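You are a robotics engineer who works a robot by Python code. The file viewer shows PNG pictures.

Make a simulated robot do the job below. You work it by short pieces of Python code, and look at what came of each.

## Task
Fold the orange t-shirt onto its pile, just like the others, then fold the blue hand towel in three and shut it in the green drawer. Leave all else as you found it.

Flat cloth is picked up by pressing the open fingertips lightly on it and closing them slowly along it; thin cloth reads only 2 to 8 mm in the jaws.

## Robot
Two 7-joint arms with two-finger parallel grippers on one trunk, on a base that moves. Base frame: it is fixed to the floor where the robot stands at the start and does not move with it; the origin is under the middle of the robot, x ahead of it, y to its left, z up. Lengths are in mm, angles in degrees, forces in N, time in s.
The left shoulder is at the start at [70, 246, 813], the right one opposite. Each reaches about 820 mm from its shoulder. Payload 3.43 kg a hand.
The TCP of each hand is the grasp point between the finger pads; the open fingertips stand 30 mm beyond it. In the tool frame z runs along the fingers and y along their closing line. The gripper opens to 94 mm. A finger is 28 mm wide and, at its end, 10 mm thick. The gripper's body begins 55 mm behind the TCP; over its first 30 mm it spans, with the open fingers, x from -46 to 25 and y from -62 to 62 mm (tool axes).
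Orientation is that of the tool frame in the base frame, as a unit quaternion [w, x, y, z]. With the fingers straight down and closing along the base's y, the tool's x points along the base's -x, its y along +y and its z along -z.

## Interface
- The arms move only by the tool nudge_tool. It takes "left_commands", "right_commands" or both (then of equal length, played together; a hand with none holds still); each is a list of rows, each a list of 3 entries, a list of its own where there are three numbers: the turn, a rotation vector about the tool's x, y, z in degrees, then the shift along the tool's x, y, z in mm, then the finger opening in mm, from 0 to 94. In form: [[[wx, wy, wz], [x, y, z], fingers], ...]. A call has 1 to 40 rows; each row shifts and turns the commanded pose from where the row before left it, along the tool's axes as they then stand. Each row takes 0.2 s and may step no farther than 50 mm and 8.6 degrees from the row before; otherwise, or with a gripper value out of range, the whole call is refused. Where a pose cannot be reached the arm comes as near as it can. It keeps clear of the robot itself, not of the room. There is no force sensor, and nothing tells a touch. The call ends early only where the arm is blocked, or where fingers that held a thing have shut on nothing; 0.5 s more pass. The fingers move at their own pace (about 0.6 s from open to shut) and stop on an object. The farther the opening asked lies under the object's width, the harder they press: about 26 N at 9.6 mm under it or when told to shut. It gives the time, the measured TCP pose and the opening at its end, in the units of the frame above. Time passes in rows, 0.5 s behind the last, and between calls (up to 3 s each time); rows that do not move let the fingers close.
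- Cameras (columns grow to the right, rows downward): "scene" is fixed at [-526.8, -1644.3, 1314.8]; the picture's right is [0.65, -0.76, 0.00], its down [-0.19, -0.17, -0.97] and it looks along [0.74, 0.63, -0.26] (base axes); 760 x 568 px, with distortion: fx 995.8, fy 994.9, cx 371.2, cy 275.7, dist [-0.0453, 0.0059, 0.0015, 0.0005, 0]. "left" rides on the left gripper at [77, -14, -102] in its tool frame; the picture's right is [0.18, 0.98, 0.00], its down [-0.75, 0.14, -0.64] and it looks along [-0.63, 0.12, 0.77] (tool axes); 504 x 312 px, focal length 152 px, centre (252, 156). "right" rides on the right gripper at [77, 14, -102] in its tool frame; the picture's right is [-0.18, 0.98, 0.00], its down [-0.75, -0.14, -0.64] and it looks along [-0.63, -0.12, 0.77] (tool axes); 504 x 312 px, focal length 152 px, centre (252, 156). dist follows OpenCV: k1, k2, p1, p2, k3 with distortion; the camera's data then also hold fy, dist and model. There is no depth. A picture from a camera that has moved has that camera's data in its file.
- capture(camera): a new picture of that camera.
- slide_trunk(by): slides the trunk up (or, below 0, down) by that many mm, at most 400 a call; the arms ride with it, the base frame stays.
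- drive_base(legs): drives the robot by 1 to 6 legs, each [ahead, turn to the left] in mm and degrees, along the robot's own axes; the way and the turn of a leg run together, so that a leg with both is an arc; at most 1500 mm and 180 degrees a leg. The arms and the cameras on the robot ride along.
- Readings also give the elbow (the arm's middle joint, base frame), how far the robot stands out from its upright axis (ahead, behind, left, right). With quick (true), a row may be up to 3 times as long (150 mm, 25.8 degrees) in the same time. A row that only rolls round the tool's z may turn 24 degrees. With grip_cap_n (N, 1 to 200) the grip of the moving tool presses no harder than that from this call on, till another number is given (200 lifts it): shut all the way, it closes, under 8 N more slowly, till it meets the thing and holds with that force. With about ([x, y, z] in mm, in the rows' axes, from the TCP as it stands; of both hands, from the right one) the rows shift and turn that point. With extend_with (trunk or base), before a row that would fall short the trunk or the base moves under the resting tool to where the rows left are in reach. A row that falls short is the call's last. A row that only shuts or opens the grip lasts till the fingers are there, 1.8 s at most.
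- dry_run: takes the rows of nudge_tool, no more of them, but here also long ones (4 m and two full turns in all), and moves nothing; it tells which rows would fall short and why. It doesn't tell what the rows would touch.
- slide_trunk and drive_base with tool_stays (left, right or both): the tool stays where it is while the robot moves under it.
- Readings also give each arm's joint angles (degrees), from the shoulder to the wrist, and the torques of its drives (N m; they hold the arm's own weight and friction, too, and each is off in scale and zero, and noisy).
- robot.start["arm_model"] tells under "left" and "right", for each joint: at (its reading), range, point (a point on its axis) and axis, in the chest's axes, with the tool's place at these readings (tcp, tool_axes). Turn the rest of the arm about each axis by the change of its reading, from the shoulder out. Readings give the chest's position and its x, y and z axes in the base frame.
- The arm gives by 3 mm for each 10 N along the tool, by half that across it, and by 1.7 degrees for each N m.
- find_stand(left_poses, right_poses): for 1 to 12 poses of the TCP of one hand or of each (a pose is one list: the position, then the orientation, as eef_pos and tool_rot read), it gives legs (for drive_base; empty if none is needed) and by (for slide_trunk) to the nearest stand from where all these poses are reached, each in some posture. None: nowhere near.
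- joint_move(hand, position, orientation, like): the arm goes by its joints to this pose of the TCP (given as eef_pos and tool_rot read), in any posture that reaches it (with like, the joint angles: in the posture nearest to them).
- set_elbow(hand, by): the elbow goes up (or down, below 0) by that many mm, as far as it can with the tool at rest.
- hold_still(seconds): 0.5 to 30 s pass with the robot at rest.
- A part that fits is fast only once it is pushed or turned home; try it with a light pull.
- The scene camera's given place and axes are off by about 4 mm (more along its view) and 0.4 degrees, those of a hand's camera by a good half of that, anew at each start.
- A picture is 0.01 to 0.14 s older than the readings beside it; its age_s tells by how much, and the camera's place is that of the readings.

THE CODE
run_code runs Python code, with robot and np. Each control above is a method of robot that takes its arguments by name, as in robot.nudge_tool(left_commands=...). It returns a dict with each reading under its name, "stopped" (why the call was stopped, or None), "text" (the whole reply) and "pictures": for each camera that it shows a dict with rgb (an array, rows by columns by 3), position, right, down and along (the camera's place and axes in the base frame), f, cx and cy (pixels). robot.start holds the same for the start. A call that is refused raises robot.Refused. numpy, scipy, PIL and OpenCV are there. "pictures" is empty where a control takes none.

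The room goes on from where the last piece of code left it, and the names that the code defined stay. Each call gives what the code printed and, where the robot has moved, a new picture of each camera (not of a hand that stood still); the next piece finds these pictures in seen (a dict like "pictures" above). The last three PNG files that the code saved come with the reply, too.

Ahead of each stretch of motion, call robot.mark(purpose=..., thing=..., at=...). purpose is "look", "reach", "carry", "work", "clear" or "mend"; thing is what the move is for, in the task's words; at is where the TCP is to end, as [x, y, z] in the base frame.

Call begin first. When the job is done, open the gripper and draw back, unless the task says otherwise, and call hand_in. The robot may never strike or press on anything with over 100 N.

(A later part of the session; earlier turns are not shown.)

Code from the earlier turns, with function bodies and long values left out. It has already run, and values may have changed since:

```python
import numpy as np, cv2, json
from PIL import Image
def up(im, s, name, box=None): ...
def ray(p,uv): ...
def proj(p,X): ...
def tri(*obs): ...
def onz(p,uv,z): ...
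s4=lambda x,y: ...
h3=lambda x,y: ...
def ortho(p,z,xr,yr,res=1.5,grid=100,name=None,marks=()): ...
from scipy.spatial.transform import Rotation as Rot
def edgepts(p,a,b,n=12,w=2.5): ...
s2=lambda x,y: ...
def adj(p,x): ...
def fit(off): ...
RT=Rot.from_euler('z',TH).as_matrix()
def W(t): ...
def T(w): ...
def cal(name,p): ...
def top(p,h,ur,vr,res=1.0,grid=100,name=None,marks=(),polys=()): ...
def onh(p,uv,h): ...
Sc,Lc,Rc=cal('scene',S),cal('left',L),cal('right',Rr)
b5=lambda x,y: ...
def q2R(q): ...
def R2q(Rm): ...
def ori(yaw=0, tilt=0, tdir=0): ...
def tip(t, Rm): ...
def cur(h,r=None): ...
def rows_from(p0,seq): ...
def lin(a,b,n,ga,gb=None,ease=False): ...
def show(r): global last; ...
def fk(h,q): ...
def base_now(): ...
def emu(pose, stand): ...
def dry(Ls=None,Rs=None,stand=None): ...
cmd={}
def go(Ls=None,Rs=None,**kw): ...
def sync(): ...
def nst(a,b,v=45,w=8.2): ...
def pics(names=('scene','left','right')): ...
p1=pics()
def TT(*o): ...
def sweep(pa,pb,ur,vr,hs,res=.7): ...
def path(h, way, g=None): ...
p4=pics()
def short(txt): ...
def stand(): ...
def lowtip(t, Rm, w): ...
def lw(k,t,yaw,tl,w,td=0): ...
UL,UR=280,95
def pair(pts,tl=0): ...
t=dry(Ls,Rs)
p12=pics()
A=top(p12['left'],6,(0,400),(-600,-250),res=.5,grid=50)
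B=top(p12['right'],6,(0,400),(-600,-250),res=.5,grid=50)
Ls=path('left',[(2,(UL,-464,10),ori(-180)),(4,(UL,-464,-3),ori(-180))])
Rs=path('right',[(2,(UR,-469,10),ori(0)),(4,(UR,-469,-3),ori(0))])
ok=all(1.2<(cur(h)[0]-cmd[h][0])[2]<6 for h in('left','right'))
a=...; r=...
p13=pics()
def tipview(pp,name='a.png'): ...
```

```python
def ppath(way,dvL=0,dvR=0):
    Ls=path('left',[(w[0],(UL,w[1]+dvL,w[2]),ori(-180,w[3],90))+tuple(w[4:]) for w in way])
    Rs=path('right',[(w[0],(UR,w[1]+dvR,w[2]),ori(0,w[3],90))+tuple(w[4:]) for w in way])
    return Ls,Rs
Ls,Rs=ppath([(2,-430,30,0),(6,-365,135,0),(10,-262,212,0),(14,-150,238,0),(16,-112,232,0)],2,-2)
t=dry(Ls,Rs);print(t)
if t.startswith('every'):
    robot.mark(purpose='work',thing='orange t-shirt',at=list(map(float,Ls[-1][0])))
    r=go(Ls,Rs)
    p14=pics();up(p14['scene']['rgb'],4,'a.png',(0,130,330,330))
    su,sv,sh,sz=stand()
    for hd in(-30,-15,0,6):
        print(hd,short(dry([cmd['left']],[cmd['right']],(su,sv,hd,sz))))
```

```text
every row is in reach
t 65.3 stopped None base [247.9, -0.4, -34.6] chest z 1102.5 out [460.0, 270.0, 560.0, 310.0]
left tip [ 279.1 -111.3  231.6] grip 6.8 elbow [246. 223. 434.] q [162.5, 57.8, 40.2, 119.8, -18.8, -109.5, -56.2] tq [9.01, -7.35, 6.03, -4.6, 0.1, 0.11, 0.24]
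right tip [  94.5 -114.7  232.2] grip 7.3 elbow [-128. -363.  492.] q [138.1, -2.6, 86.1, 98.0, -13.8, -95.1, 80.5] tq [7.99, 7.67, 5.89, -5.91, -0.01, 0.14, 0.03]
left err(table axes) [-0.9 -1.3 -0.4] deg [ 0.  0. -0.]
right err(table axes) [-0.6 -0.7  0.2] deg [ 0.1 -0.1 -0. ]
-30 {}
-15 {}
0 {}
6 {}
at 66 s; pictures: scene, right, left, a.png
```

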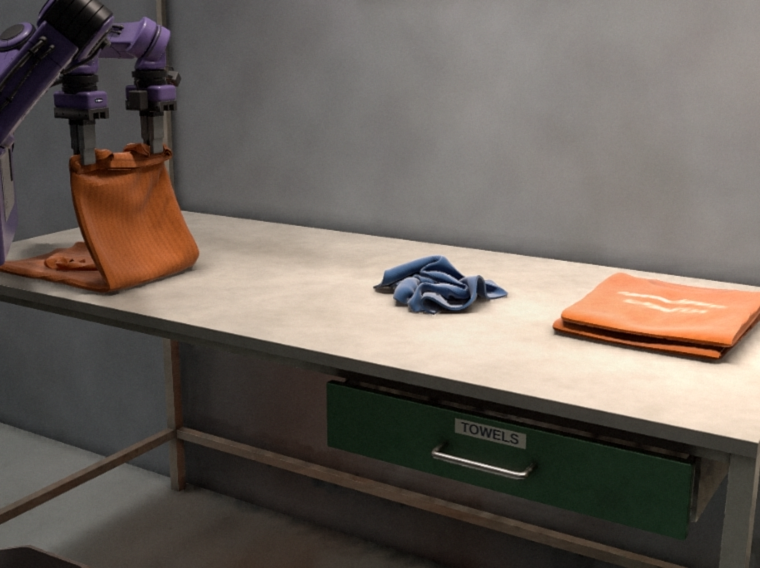

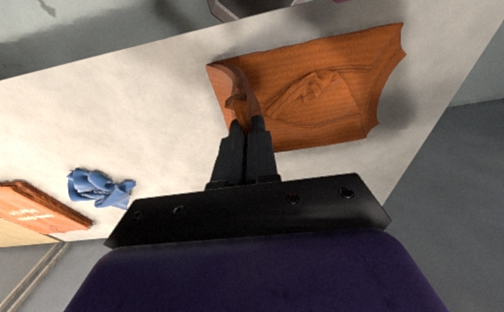

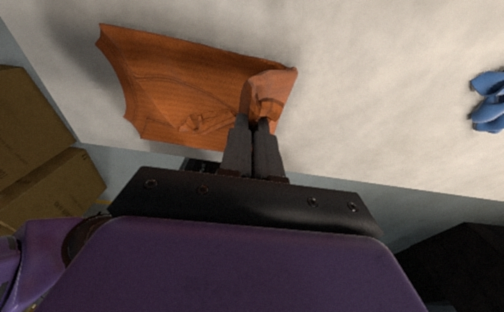

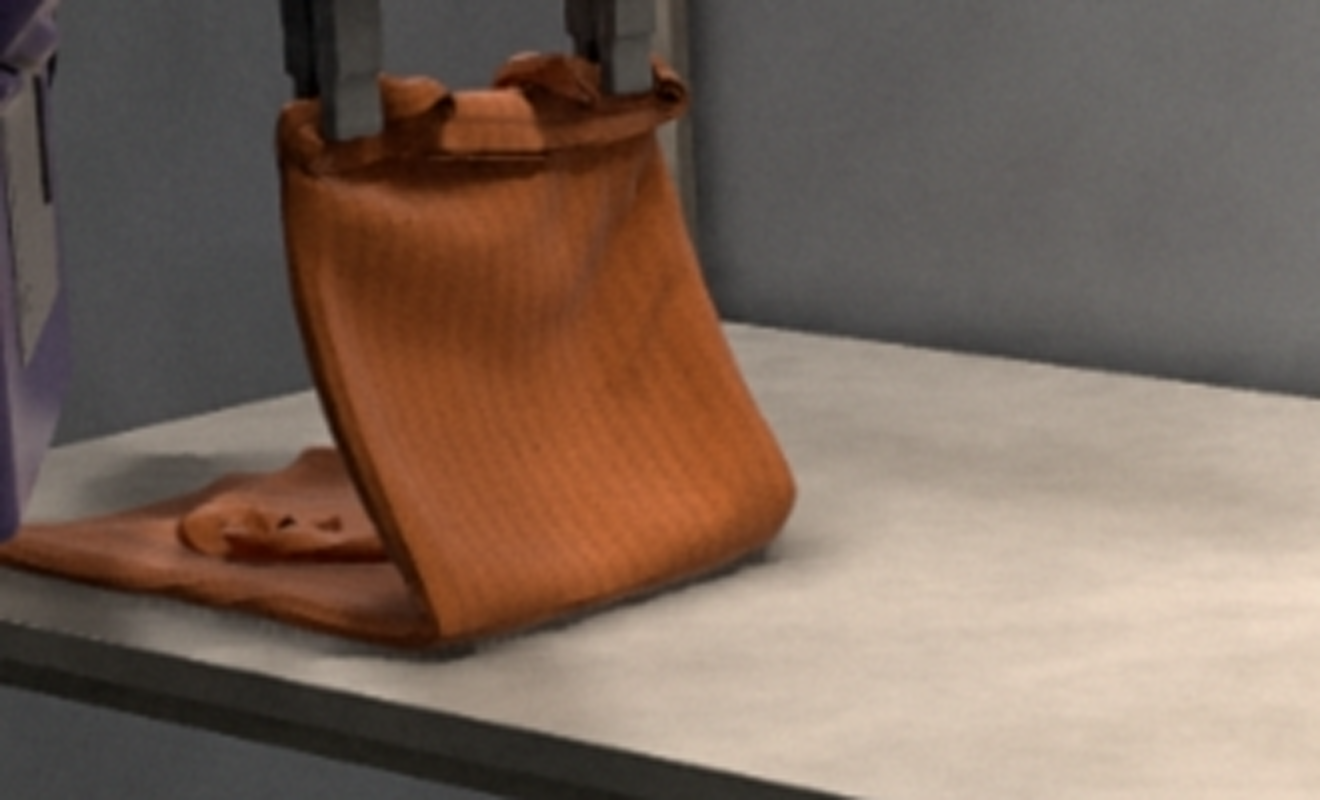

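```python
robot.mark(purpose='work',thing='orange t-shirt',at=list(map(float,cmd['left'][0])))
r=robot.drive_base(legs=[[0,48]],tool_stays='both');show(r);sync();print(stand())
p15=pics()
A=top(p15['left'],6,(0,400),(-250,300),res=.7,grid=50);B=top(p15['right'],6,(0,400),(-250,300),res=.7,grid=50)
Image.fromarray(np.hstack([A,B])).save('a.png')
A=top(p14['left'],6,(0,400),(-250,300),res=.7,grid=50);B=top(p14['right'],6,(0,400),(-250,300),res=.7,grid=50)
Image.fromarray(np.hstack([A,B])).save('b.png')
```

```text
t 73.6 stopped None base [244.5, 1.7, 12.1] chest z 1102.0 out [560.0, 270.0, 310.0, 500.0]
left tip [ 278.2 -121.6  231.7] grip 6.8 elbow [ 99. 162. 447.] q [128.7, -8.5, 70.8, 64.9, -11.6, -105.9, -86.4] tq [14.23, 4.67, 4.59, -5.45, -0.06, 0.31, 0.17]
right tip [  93.  -120.8  231.7] grip 7.3 elbow [  14. -446.  486.] q [157.6, 43.1, 65.8, 134.3, -9.1, -95.8, 109.7] tq [6.61, -0.9, 4.16, -6.53, 0.08, 0.05, -0.01]
(np.float64(-185.8), np.float64(-33.5), np.float64(3.8), 1102.0)
at 74 s; pictures: scene, right, left, a.png, b.png
```

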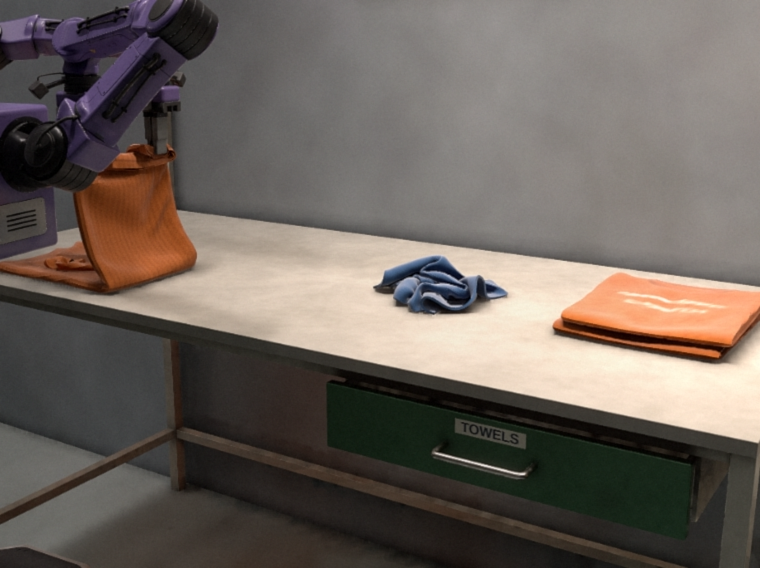

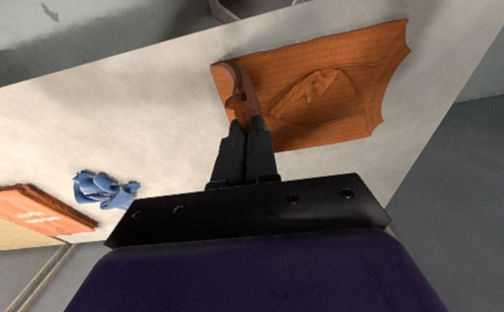

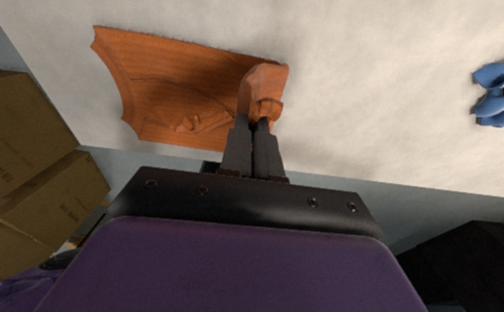

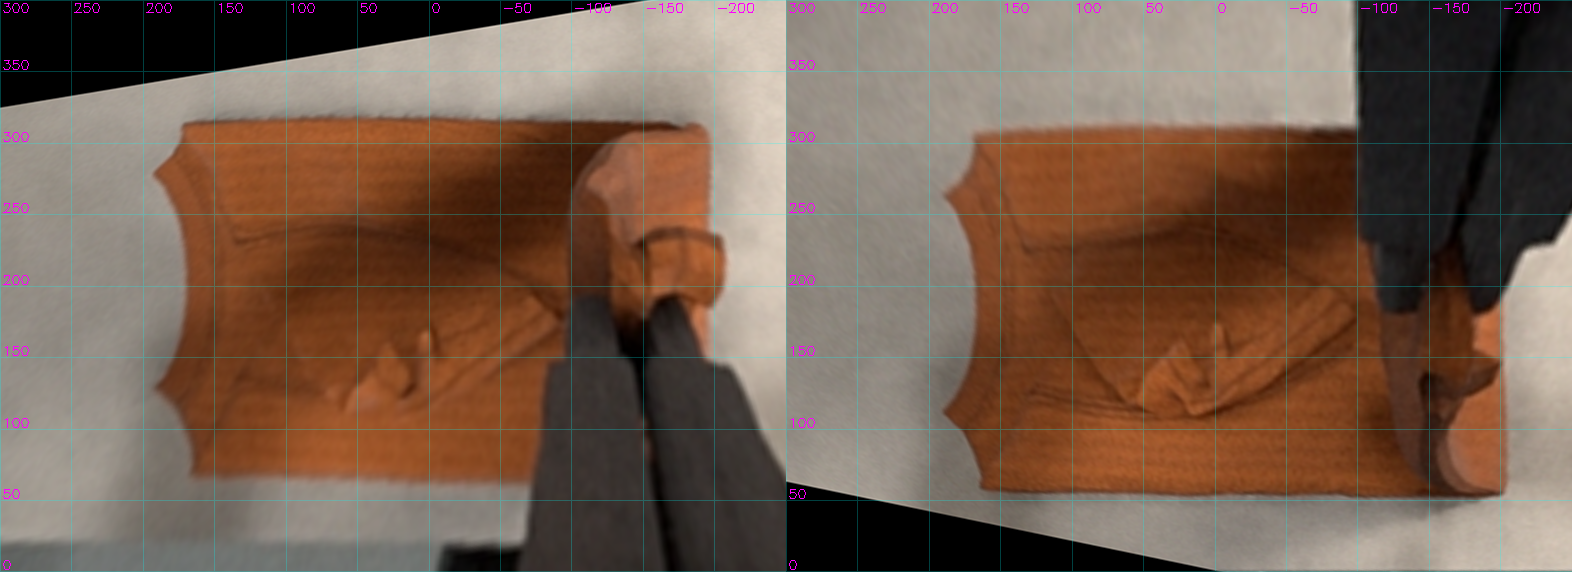

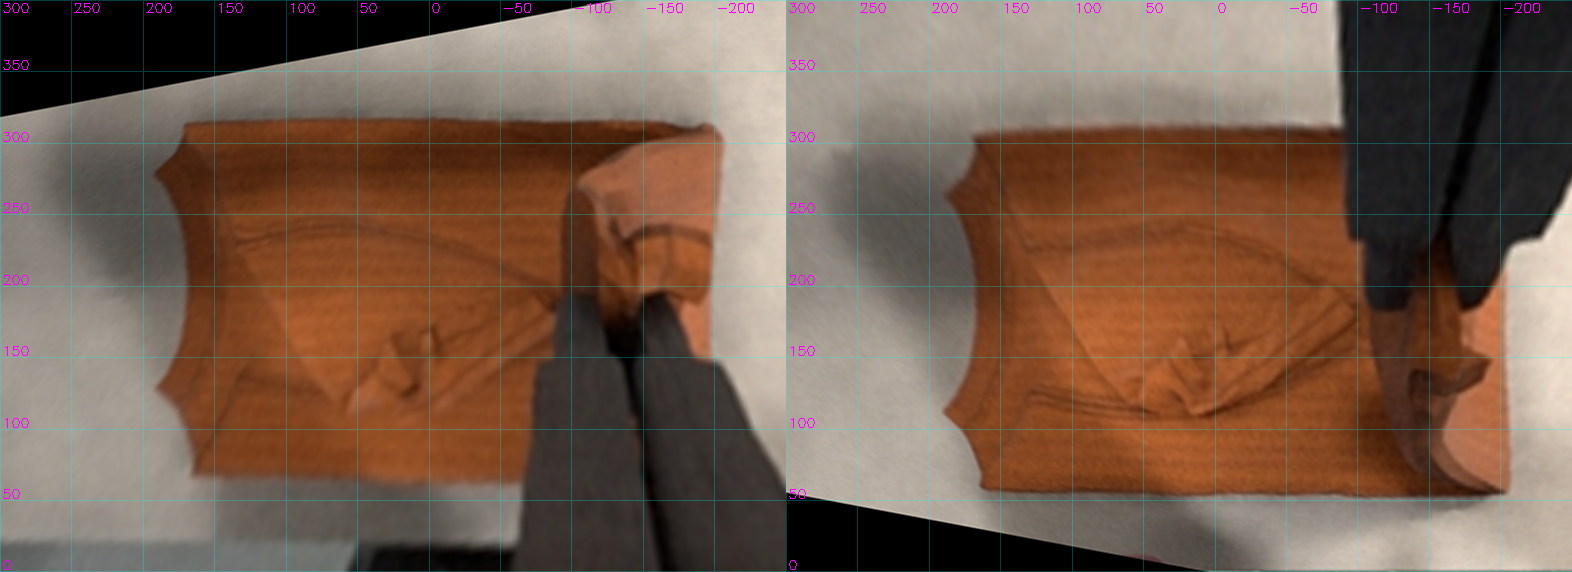

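```python
UL,UR=279,94
Ls,Rs=ppath([(4,-25,198,0),(8,60,122,-3),(11,104,58,-7),(13,119,28,-10)],2,-2)
t=dry(Ls,Rs);print(t)
if t.startswith('every'):
    robot.mark(purpose='work',thing='orange t-shirt',at=list(map(float,Ls[-1][0])))
    r=go(Ls,Rs)
    p16=pics();up(p16['scene']['rgb'],5,'a.png',(0,180,260,320))
    A=top(p16['left'],15,(0,400),(-250,300),res=.7,grid=50);B=top(p16['right'],15,(0,400),(-250,300),res=.7,grid=50)
    Image.fromarray(np.hstack([A,B])).save('b.png');tipview(p16,'c.png')
```

```text
every row is in reach
t 77.8 stopped None base [244.5, 1.7, 12.1] chest z 1101.9 out [580.0, 270.0, 490.0, 310.0]
left tip [278.8 120.6  28.1] grip 7.0 elbow [ 77. 403. 356.] q [113.4, 41.1, 57.6, 108.1, -51.2, -72.3, -107.0] tq [14.71, -1.37, 7.06, -1.6, 0.02, 0.41, 0.19]
right tip [ 94.4 117.   27.7] grip 7.3 elbow [ 155. -153.  359.] q [109.0, -15.3, 73.5, 93.1, -40.7, -93.5, 133.6] tq [10.21, 4.12, 7.79, -2.74, 0.01, -0.08, 0.05]
left err(table axes) [-0.2 -0.5  0.2] deg [ 0.1  0.1 -0.1]
right err(table axes) [ 0.4  0.  -0.3] deg [-0.1 -0.1 -0.2]
at 78 s; pictures: scene, right, left, a.png, b.png, c.png
```

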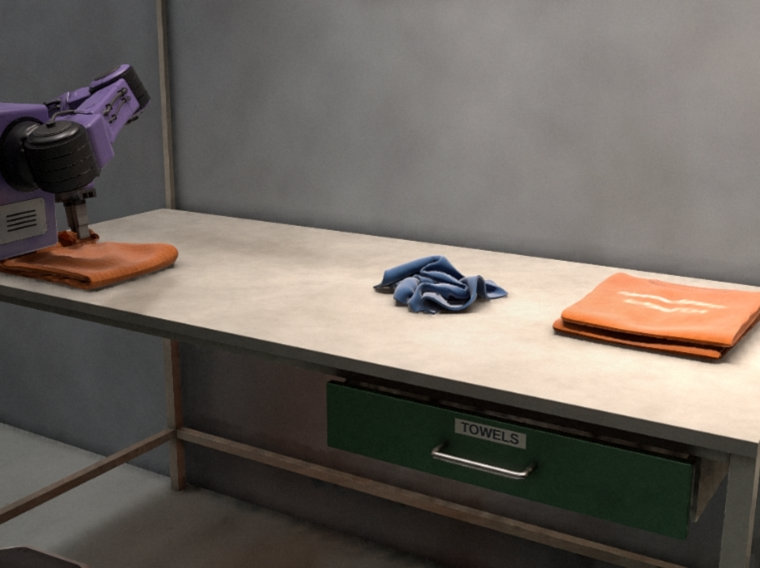

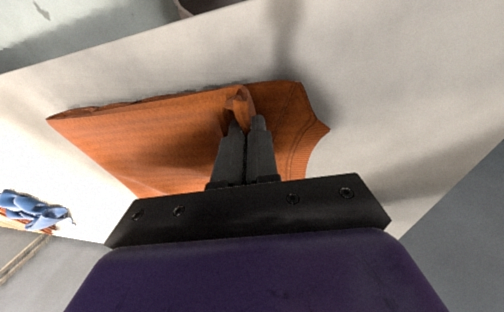

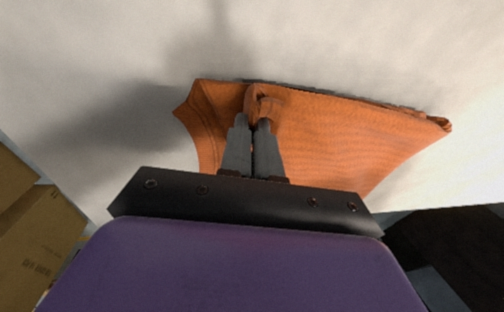

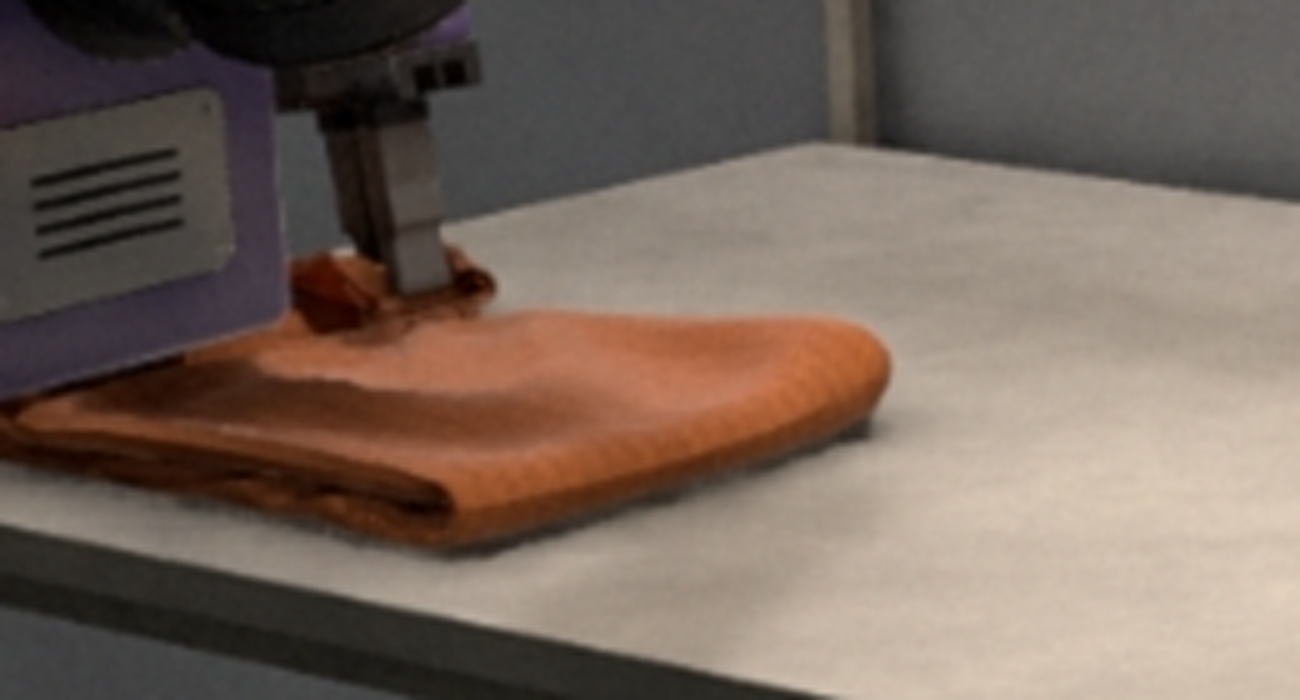

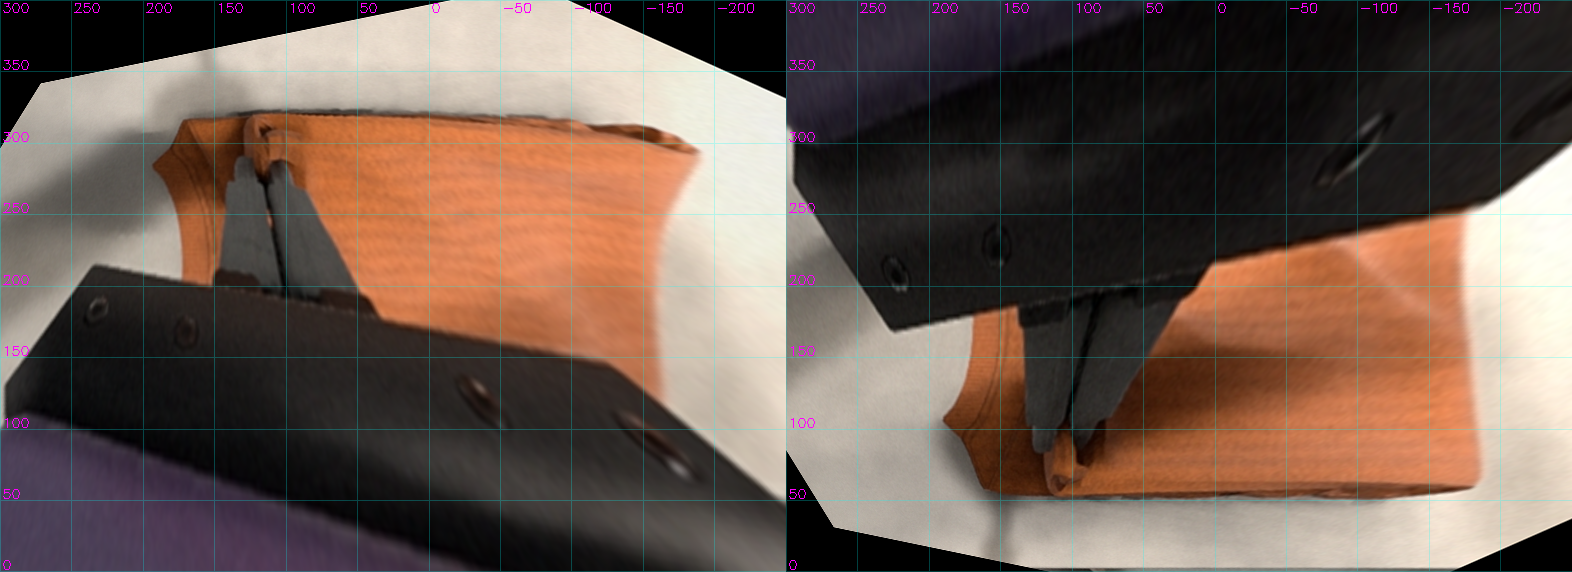

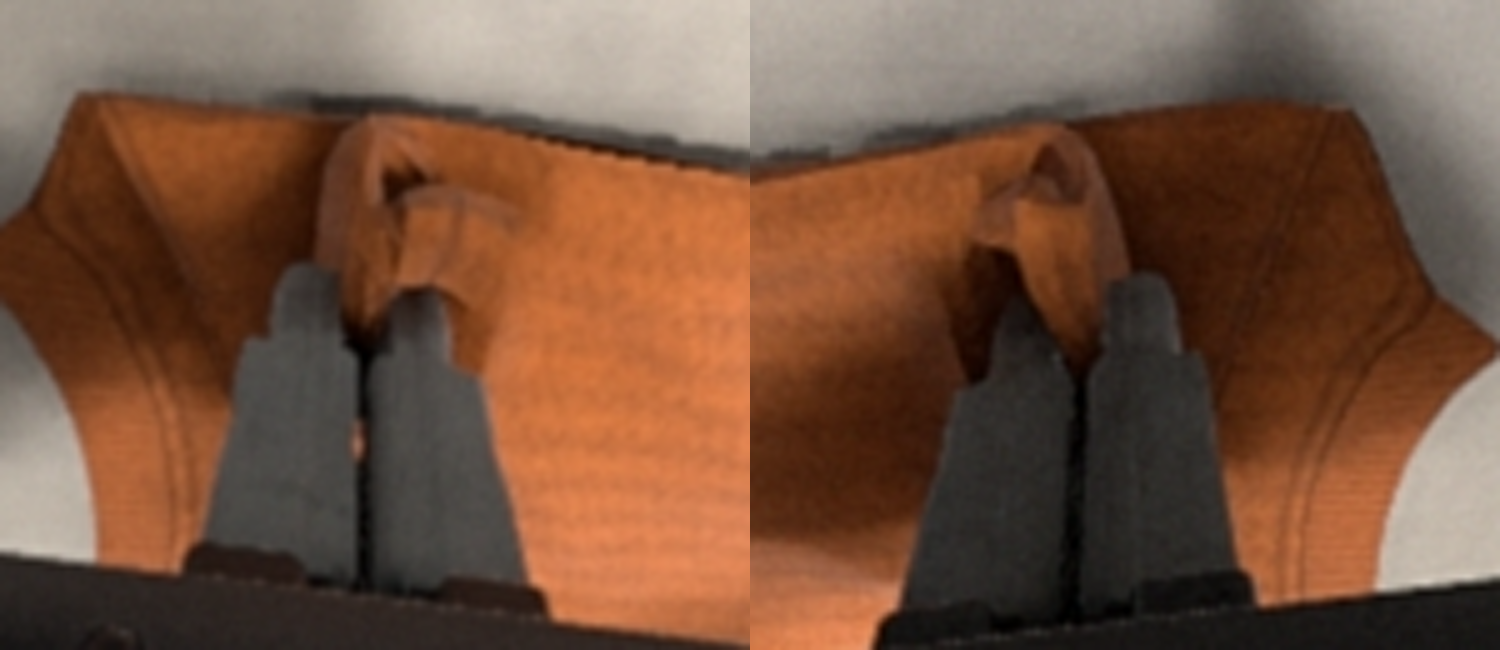

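```python
def sweepway(u,yaw,pts):
    out=[]
    for k,v,h,tl,w in pts:
        Rm=ori(yaw,tl,90);y=RT.T@Rm[:,1];y=y if y[1]<0 else -y   # toward trailing (-v) finger
        out.append((k,np.array([u,v,h])-y*(w/2+5)+[0,0,5*abs(y[2])],Rm,w))
    return out
pts=[(3,80,19,4,62),(4,82,16,8,62),(8,140,15,16,62),(11,186,11,22,62),(13,190,45,18,70)]
Ls=path('left',[(1,(UL,121,29),ori(-180,-6,90),28)]+sweepway(UL,-180,pts))
Rs=path('right',[(1,(UR,117,29),ori(0,-6,90),28)]+sweepway(UR,0,[(k,v-3,h,t,w) for k,v,h,t,w in pts]))
t=dry(Ls,Rs);print(t)
if t.startswith('every'):
    robot.mark(purpose='work',thing='orange t-shirt',at=list(map(float,Ls[-1][0])))
    r=go(Ls,Rs)
    p17=pics();up(p17['scene']['rgb'],5,'a.png',(0,180,260,320))
    A=top(p17['left'],15,(0,400),(-250,300),res=.7,grid=50);B=top(p17['right'],15,(0,400),(-250,300),res=.7,grid=50)
    Image.fromarray(np.hstack([A,B])).save('b.png')
```

```text
every row is in reach
t 81.0 stopped None base [244.5, 1.7, 12.1] chest z 1102.4 out [580.0, 270.0, 470.0, 310.0]
left tip [278.9 227.6  58.9] grip 70.2 elbow [ 69. 379. 413.] q [127.3, 34.7, 44.7, 108.6, -49.8, -91.7, -97.2] tq [14.91, -2.02, 6.02, -2.57, -0.13, -0.02, 0.23]
right tip [ 93.6 224.6  58.2] grip 70.5 elbow [ 167. -165.  330.] q [101.7, -12.5, 81.3, 93.4, -65.2, -71.9, 130.0] tq [11.32, 1.81, 8.95, -2.32, -0.02, 0.19, 0.03]
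left err(table axes) [-0.2 -0.6 -0. ] deg [ 0.2 -0.2 -0. ]
right err(table axes) [-0.3 -0.5 -0.7] deg [0.1 0.2 0. ]
at 81 s; pictures: scene, right, left, a.png, b.png
```

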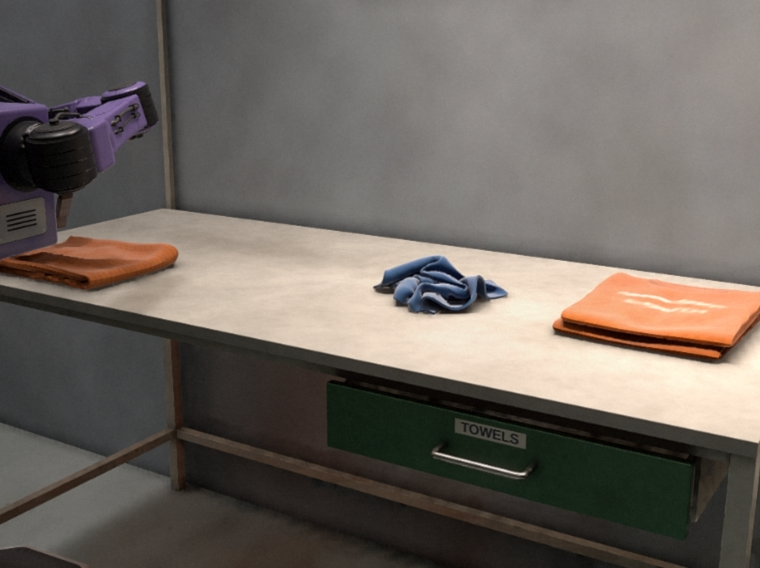

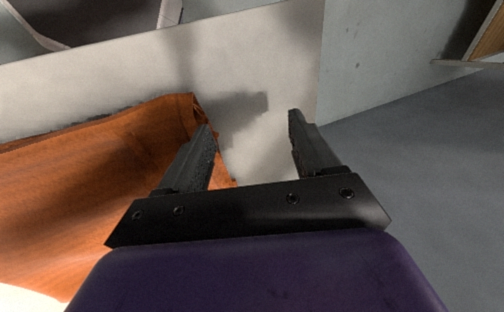

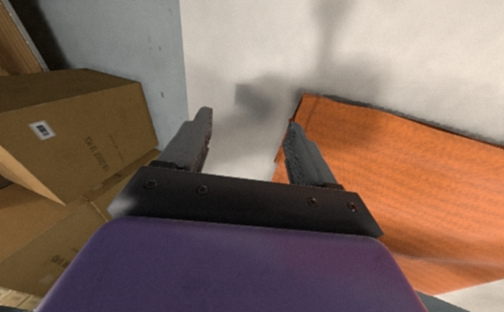

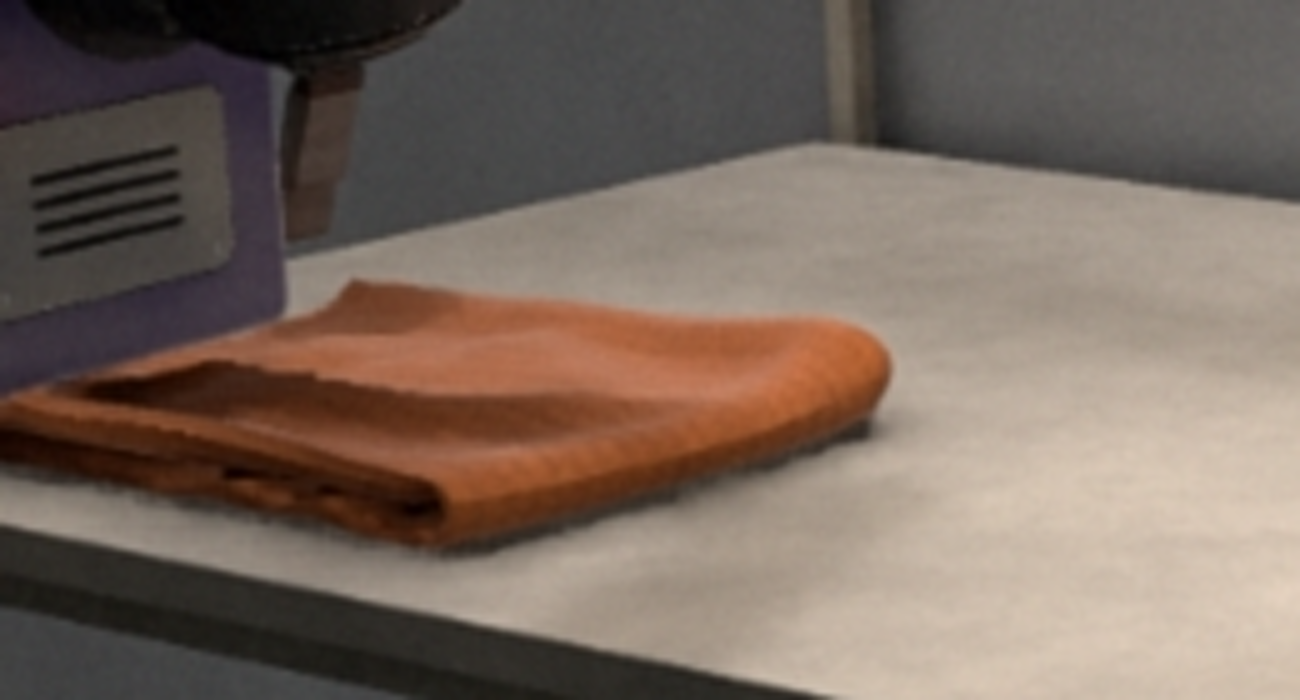

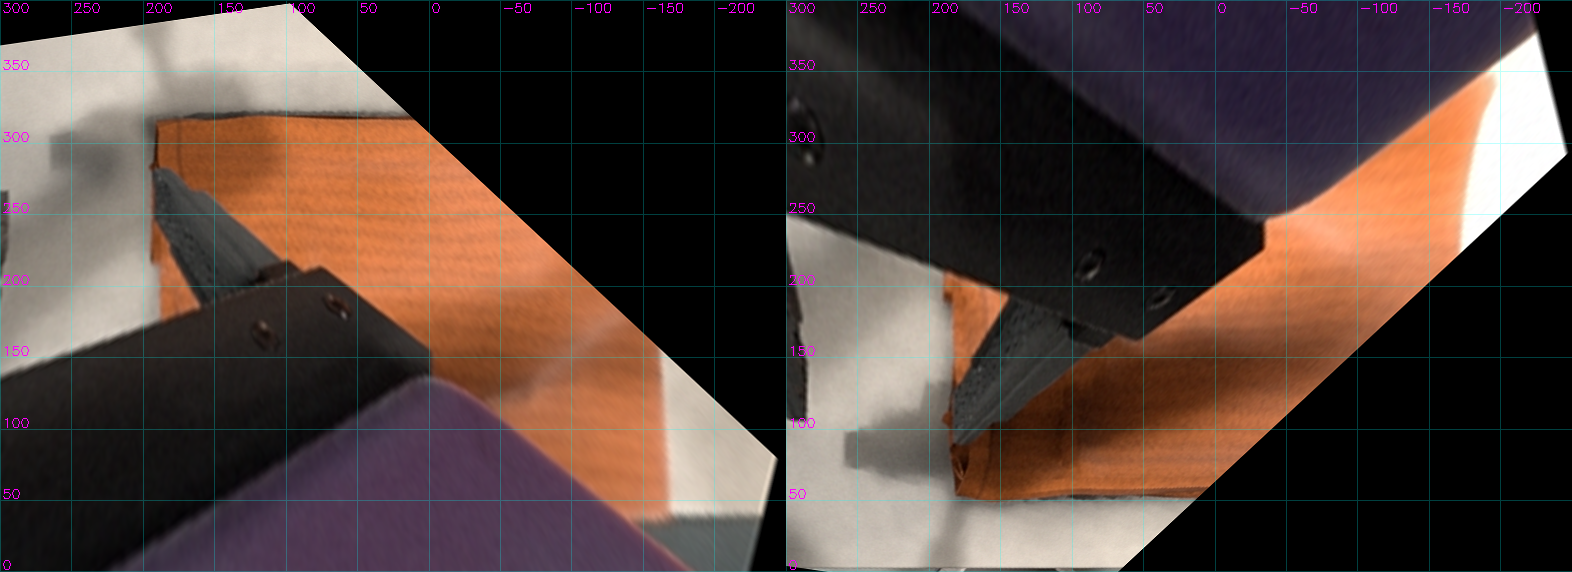

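```python
UL,UR=281,94
Ls,Rs=ppath([(4,160,42,3,68),(6,146,20,-2,68),(8,146,0.5,-2,68)],3,-4)
t=dry(Ls,Rs);print(t)
if t.startswith('every'):
    robot.mark(purpose='reach',thing='orange t-shirt',at=list(map(float,Ls[-1][0])))
    r=go(Ls,Rs)
    p18=pics();tipview(p18)
```

```text
every row is in reach
t 83.2 stopped None base [244.5, 1.7, 12.1] chest z 1102.2 out [580.0, 270.0, 480.0, 310.0]
left tip [281.3 148.7   3.8] grip 67.0 elbow [ 84. 390. 364.] q [114.8, 37.8, 51.9, 107.0, -54.9, -73.1, -104.8] tq [11.75, -1.81, 4.23, -0.2, 0.2, 0.41, 0.19]
right tip [ 94. 142.   3.] grip 67.5 elbow [ 162. -158.  338.] q [104.4, -14.4, 72.6, 93.8, -51.6, -83.9, 131.7] tq [9.43, 1.24, 5.49, -1.72, 0.07, 0.17, 0.03]
left err(table axes) [ 0.1 -0.3  3.3] deg [-0.1 -0.4 -0.1]
right err(table axes) [0.  0.1 2.5] deg [-0.2 -0.1 -0.1]
at 83 s; pictures: scene, right, left, a.png
```

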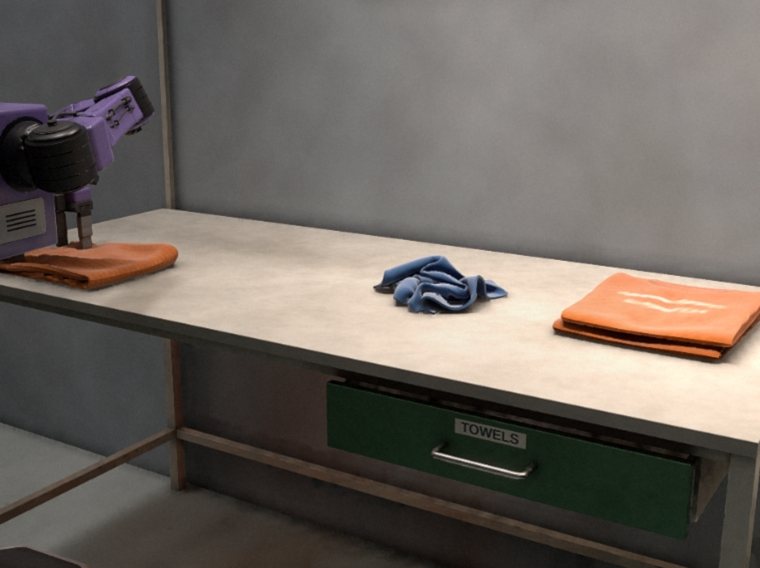

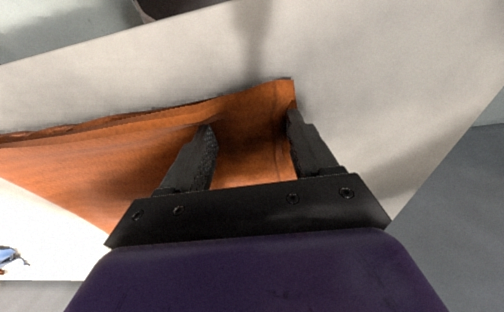

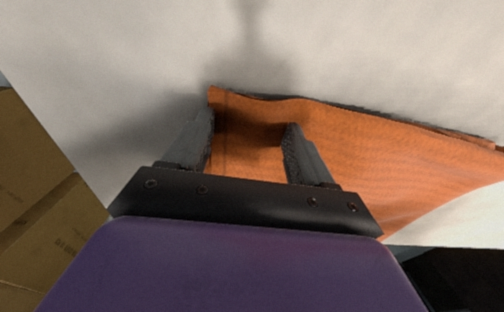

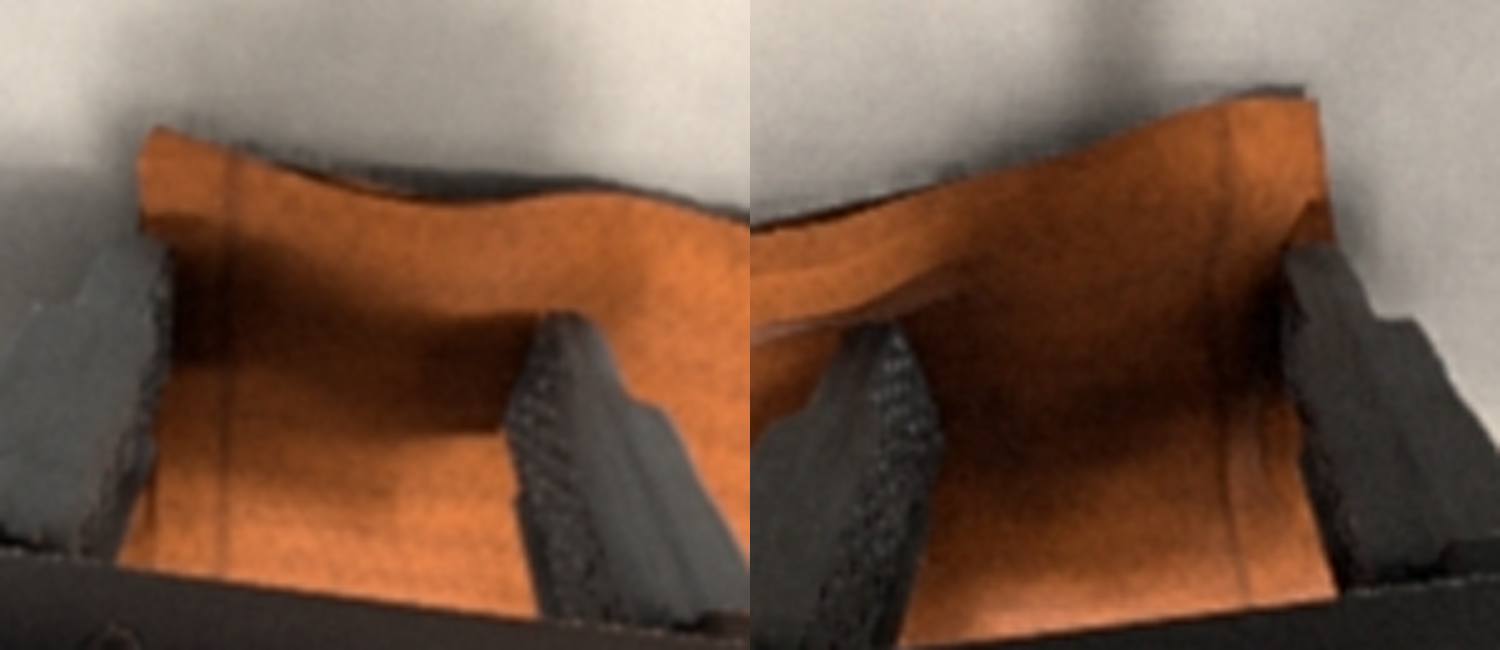

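```python
a=tip((UL,149-14,0.5),ori(-180,-2,90));b=tip((UR,142-14,0.0),ori(0,-2,90))
robot.mark(purpose='work',thing='orange t-shirt',at=list(map(float,a[0])))
r=go(lin(cmd['left'],a,10,68,0)+lin(a,a,1,0),lin(cmd['right'],b,10,68,0)+lin(b,b,1,0))
p19=pics();tipview(p19);up(p19['scene']['rgb'],5,'b.png',(0,180,260,320))
```

```text
t 85.7 stopped None base [244.5, 1.7, 12.1] chest z 1101.0 out [580.0, 270.0, 470.0, 310.0]
left tip [280.9 135.9   5.4] grip 12.2 elbow [ 91. 380. 366.] q [115.0, 35.4, 52.3, 106.4, -53.8, -73.0, -103.3] tq [11.32, -3.03, 4.91, -0.71, 0.19, 0.86, 0.2]
right tip [ 94.1 129.8   3.8] grip 11.1 elbow [ 167. -170.  340.] q [104.9, -11.8, 72.7, 97.5, -52.9, -83.3, 132.7] tq [8.86, 1.5, 3.68, -0.13, 0.47, -0.14, -0.01]
left err(table axes) [-0.2  0.8  4.9] deg [ 0.1 -0.2  0.1]
right err(table axes) [-0.2  1.7  3.8] deg [ 0.2 -0.4 -0.1]
at 86 s; pictures: scene, right, left, a.png, b.png
```

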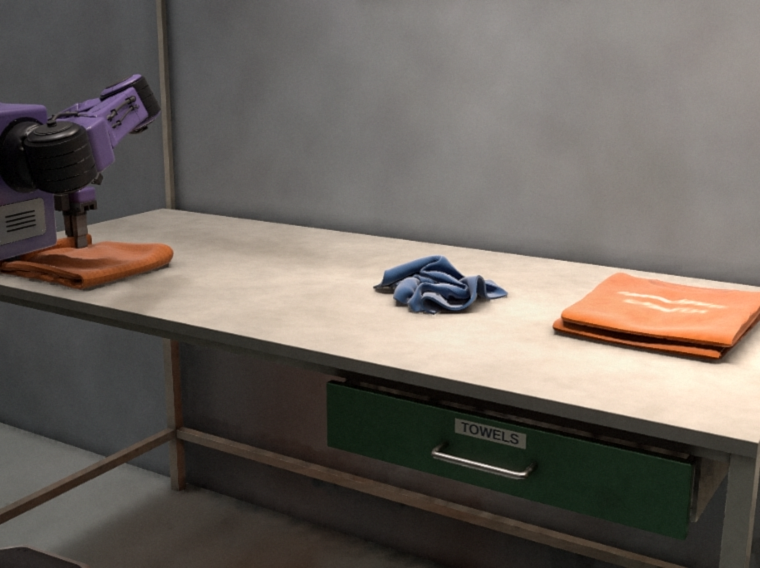

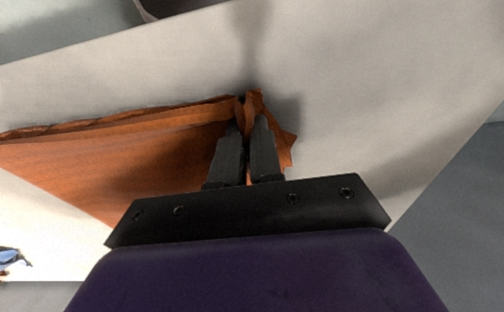

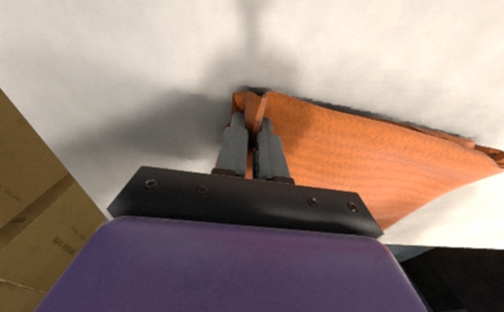

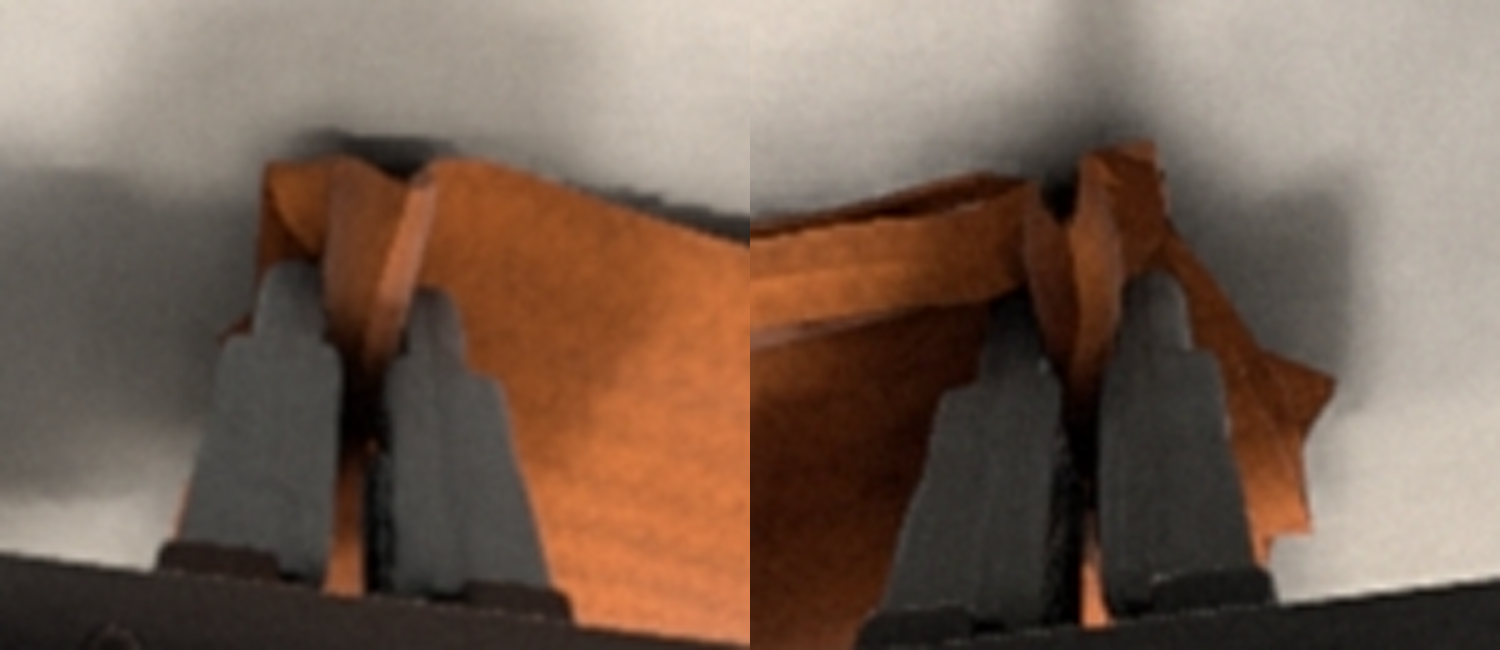

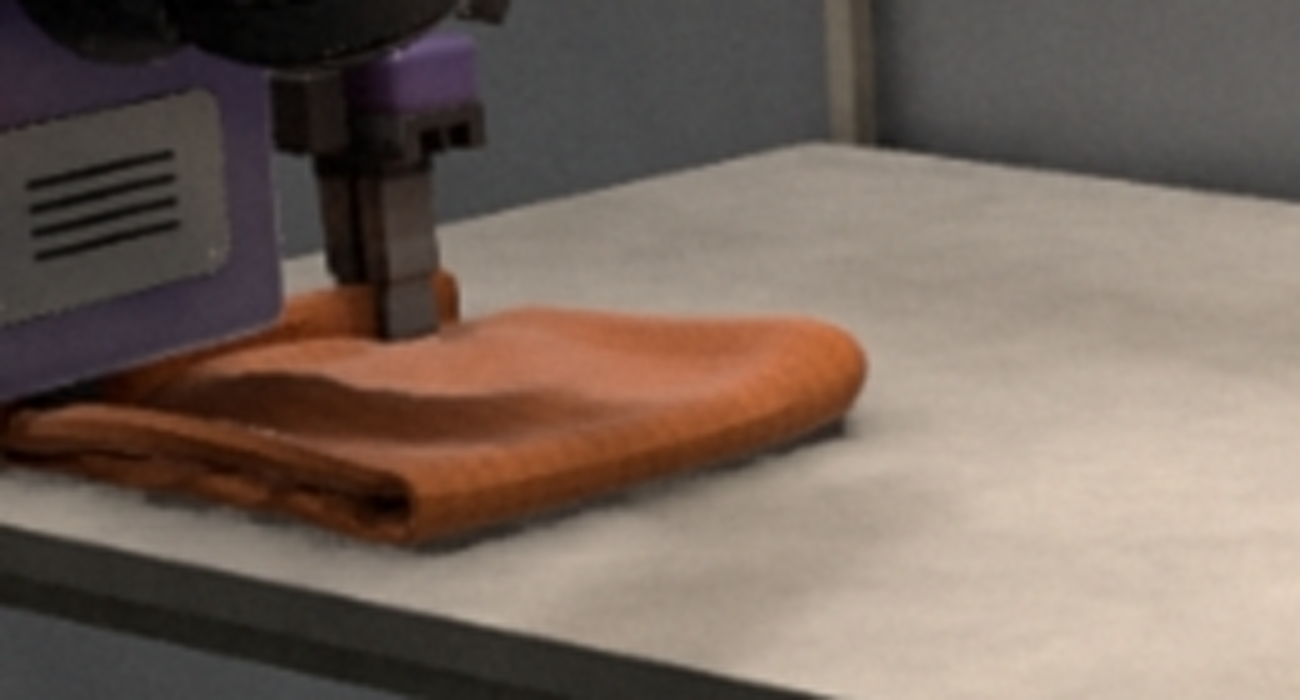

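```python
ims=[top(pp,-824,(-1800,800),(-2600,900),res=5,grid=500) for pp in(p14['left'],p12['right'],p1['right'],p4['right'])]
Image.fromarray(np.vstack([np.hstack(ims[:2]),np.hstack(ims[2:])])).save('a.png')
up(p14['left']['rgb'].astype(float).__pow__(.6).__mul__(255**.4).clip(0,255).astype(np.uint8),3,'b.png')
def onu(p,uv,u):
    o,d=ray(p,uv);o=T(o);d=d@RT;return (o+d*(u-o[0])/d[0]).round()
for u in(10,30): print('leg',[onu(Sc,s2(*q),u) for q in[(1458,915),(1445,1130),(1516,920),(1500,1130)]])
print('edge end',onu(Sc,s2(1519,885),6))
print('drawer',[onu(Sc,s2(*q),6) for q in[(655,765),(655,892),(1385,925),(1375,1078)]])
print('column',[T(tri((p1['left'],h3(362,183)),(p4['left'],(150,63)))[0]).round()])
up(p4['right']['rgb'],3,'c.png')
```

```text
leg [array([   10., -1322.,   -32.]), array([   10., -1327.,  -180.]), array([   10., -1356.,   -27.]), array([   10., -1361.,  -170.])]
leg [array([   30., -1318.,   -41.]), array([   30., -1324.,  -191.]), array([   30., -1353.,   -36.]), array([   30., -1357.,  -181.])]
edge end [    6. -1357.    -2.]
drawer [array([   6., -719.,  -50.]), array([   6., -717., -157.]), array([    6., -1279.,   -47.]), array([    6., -1282.,  -154.])]
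column [array([-580., -133., -690.])]
at 86 s; pictures: a.png, b.png, c.png
```

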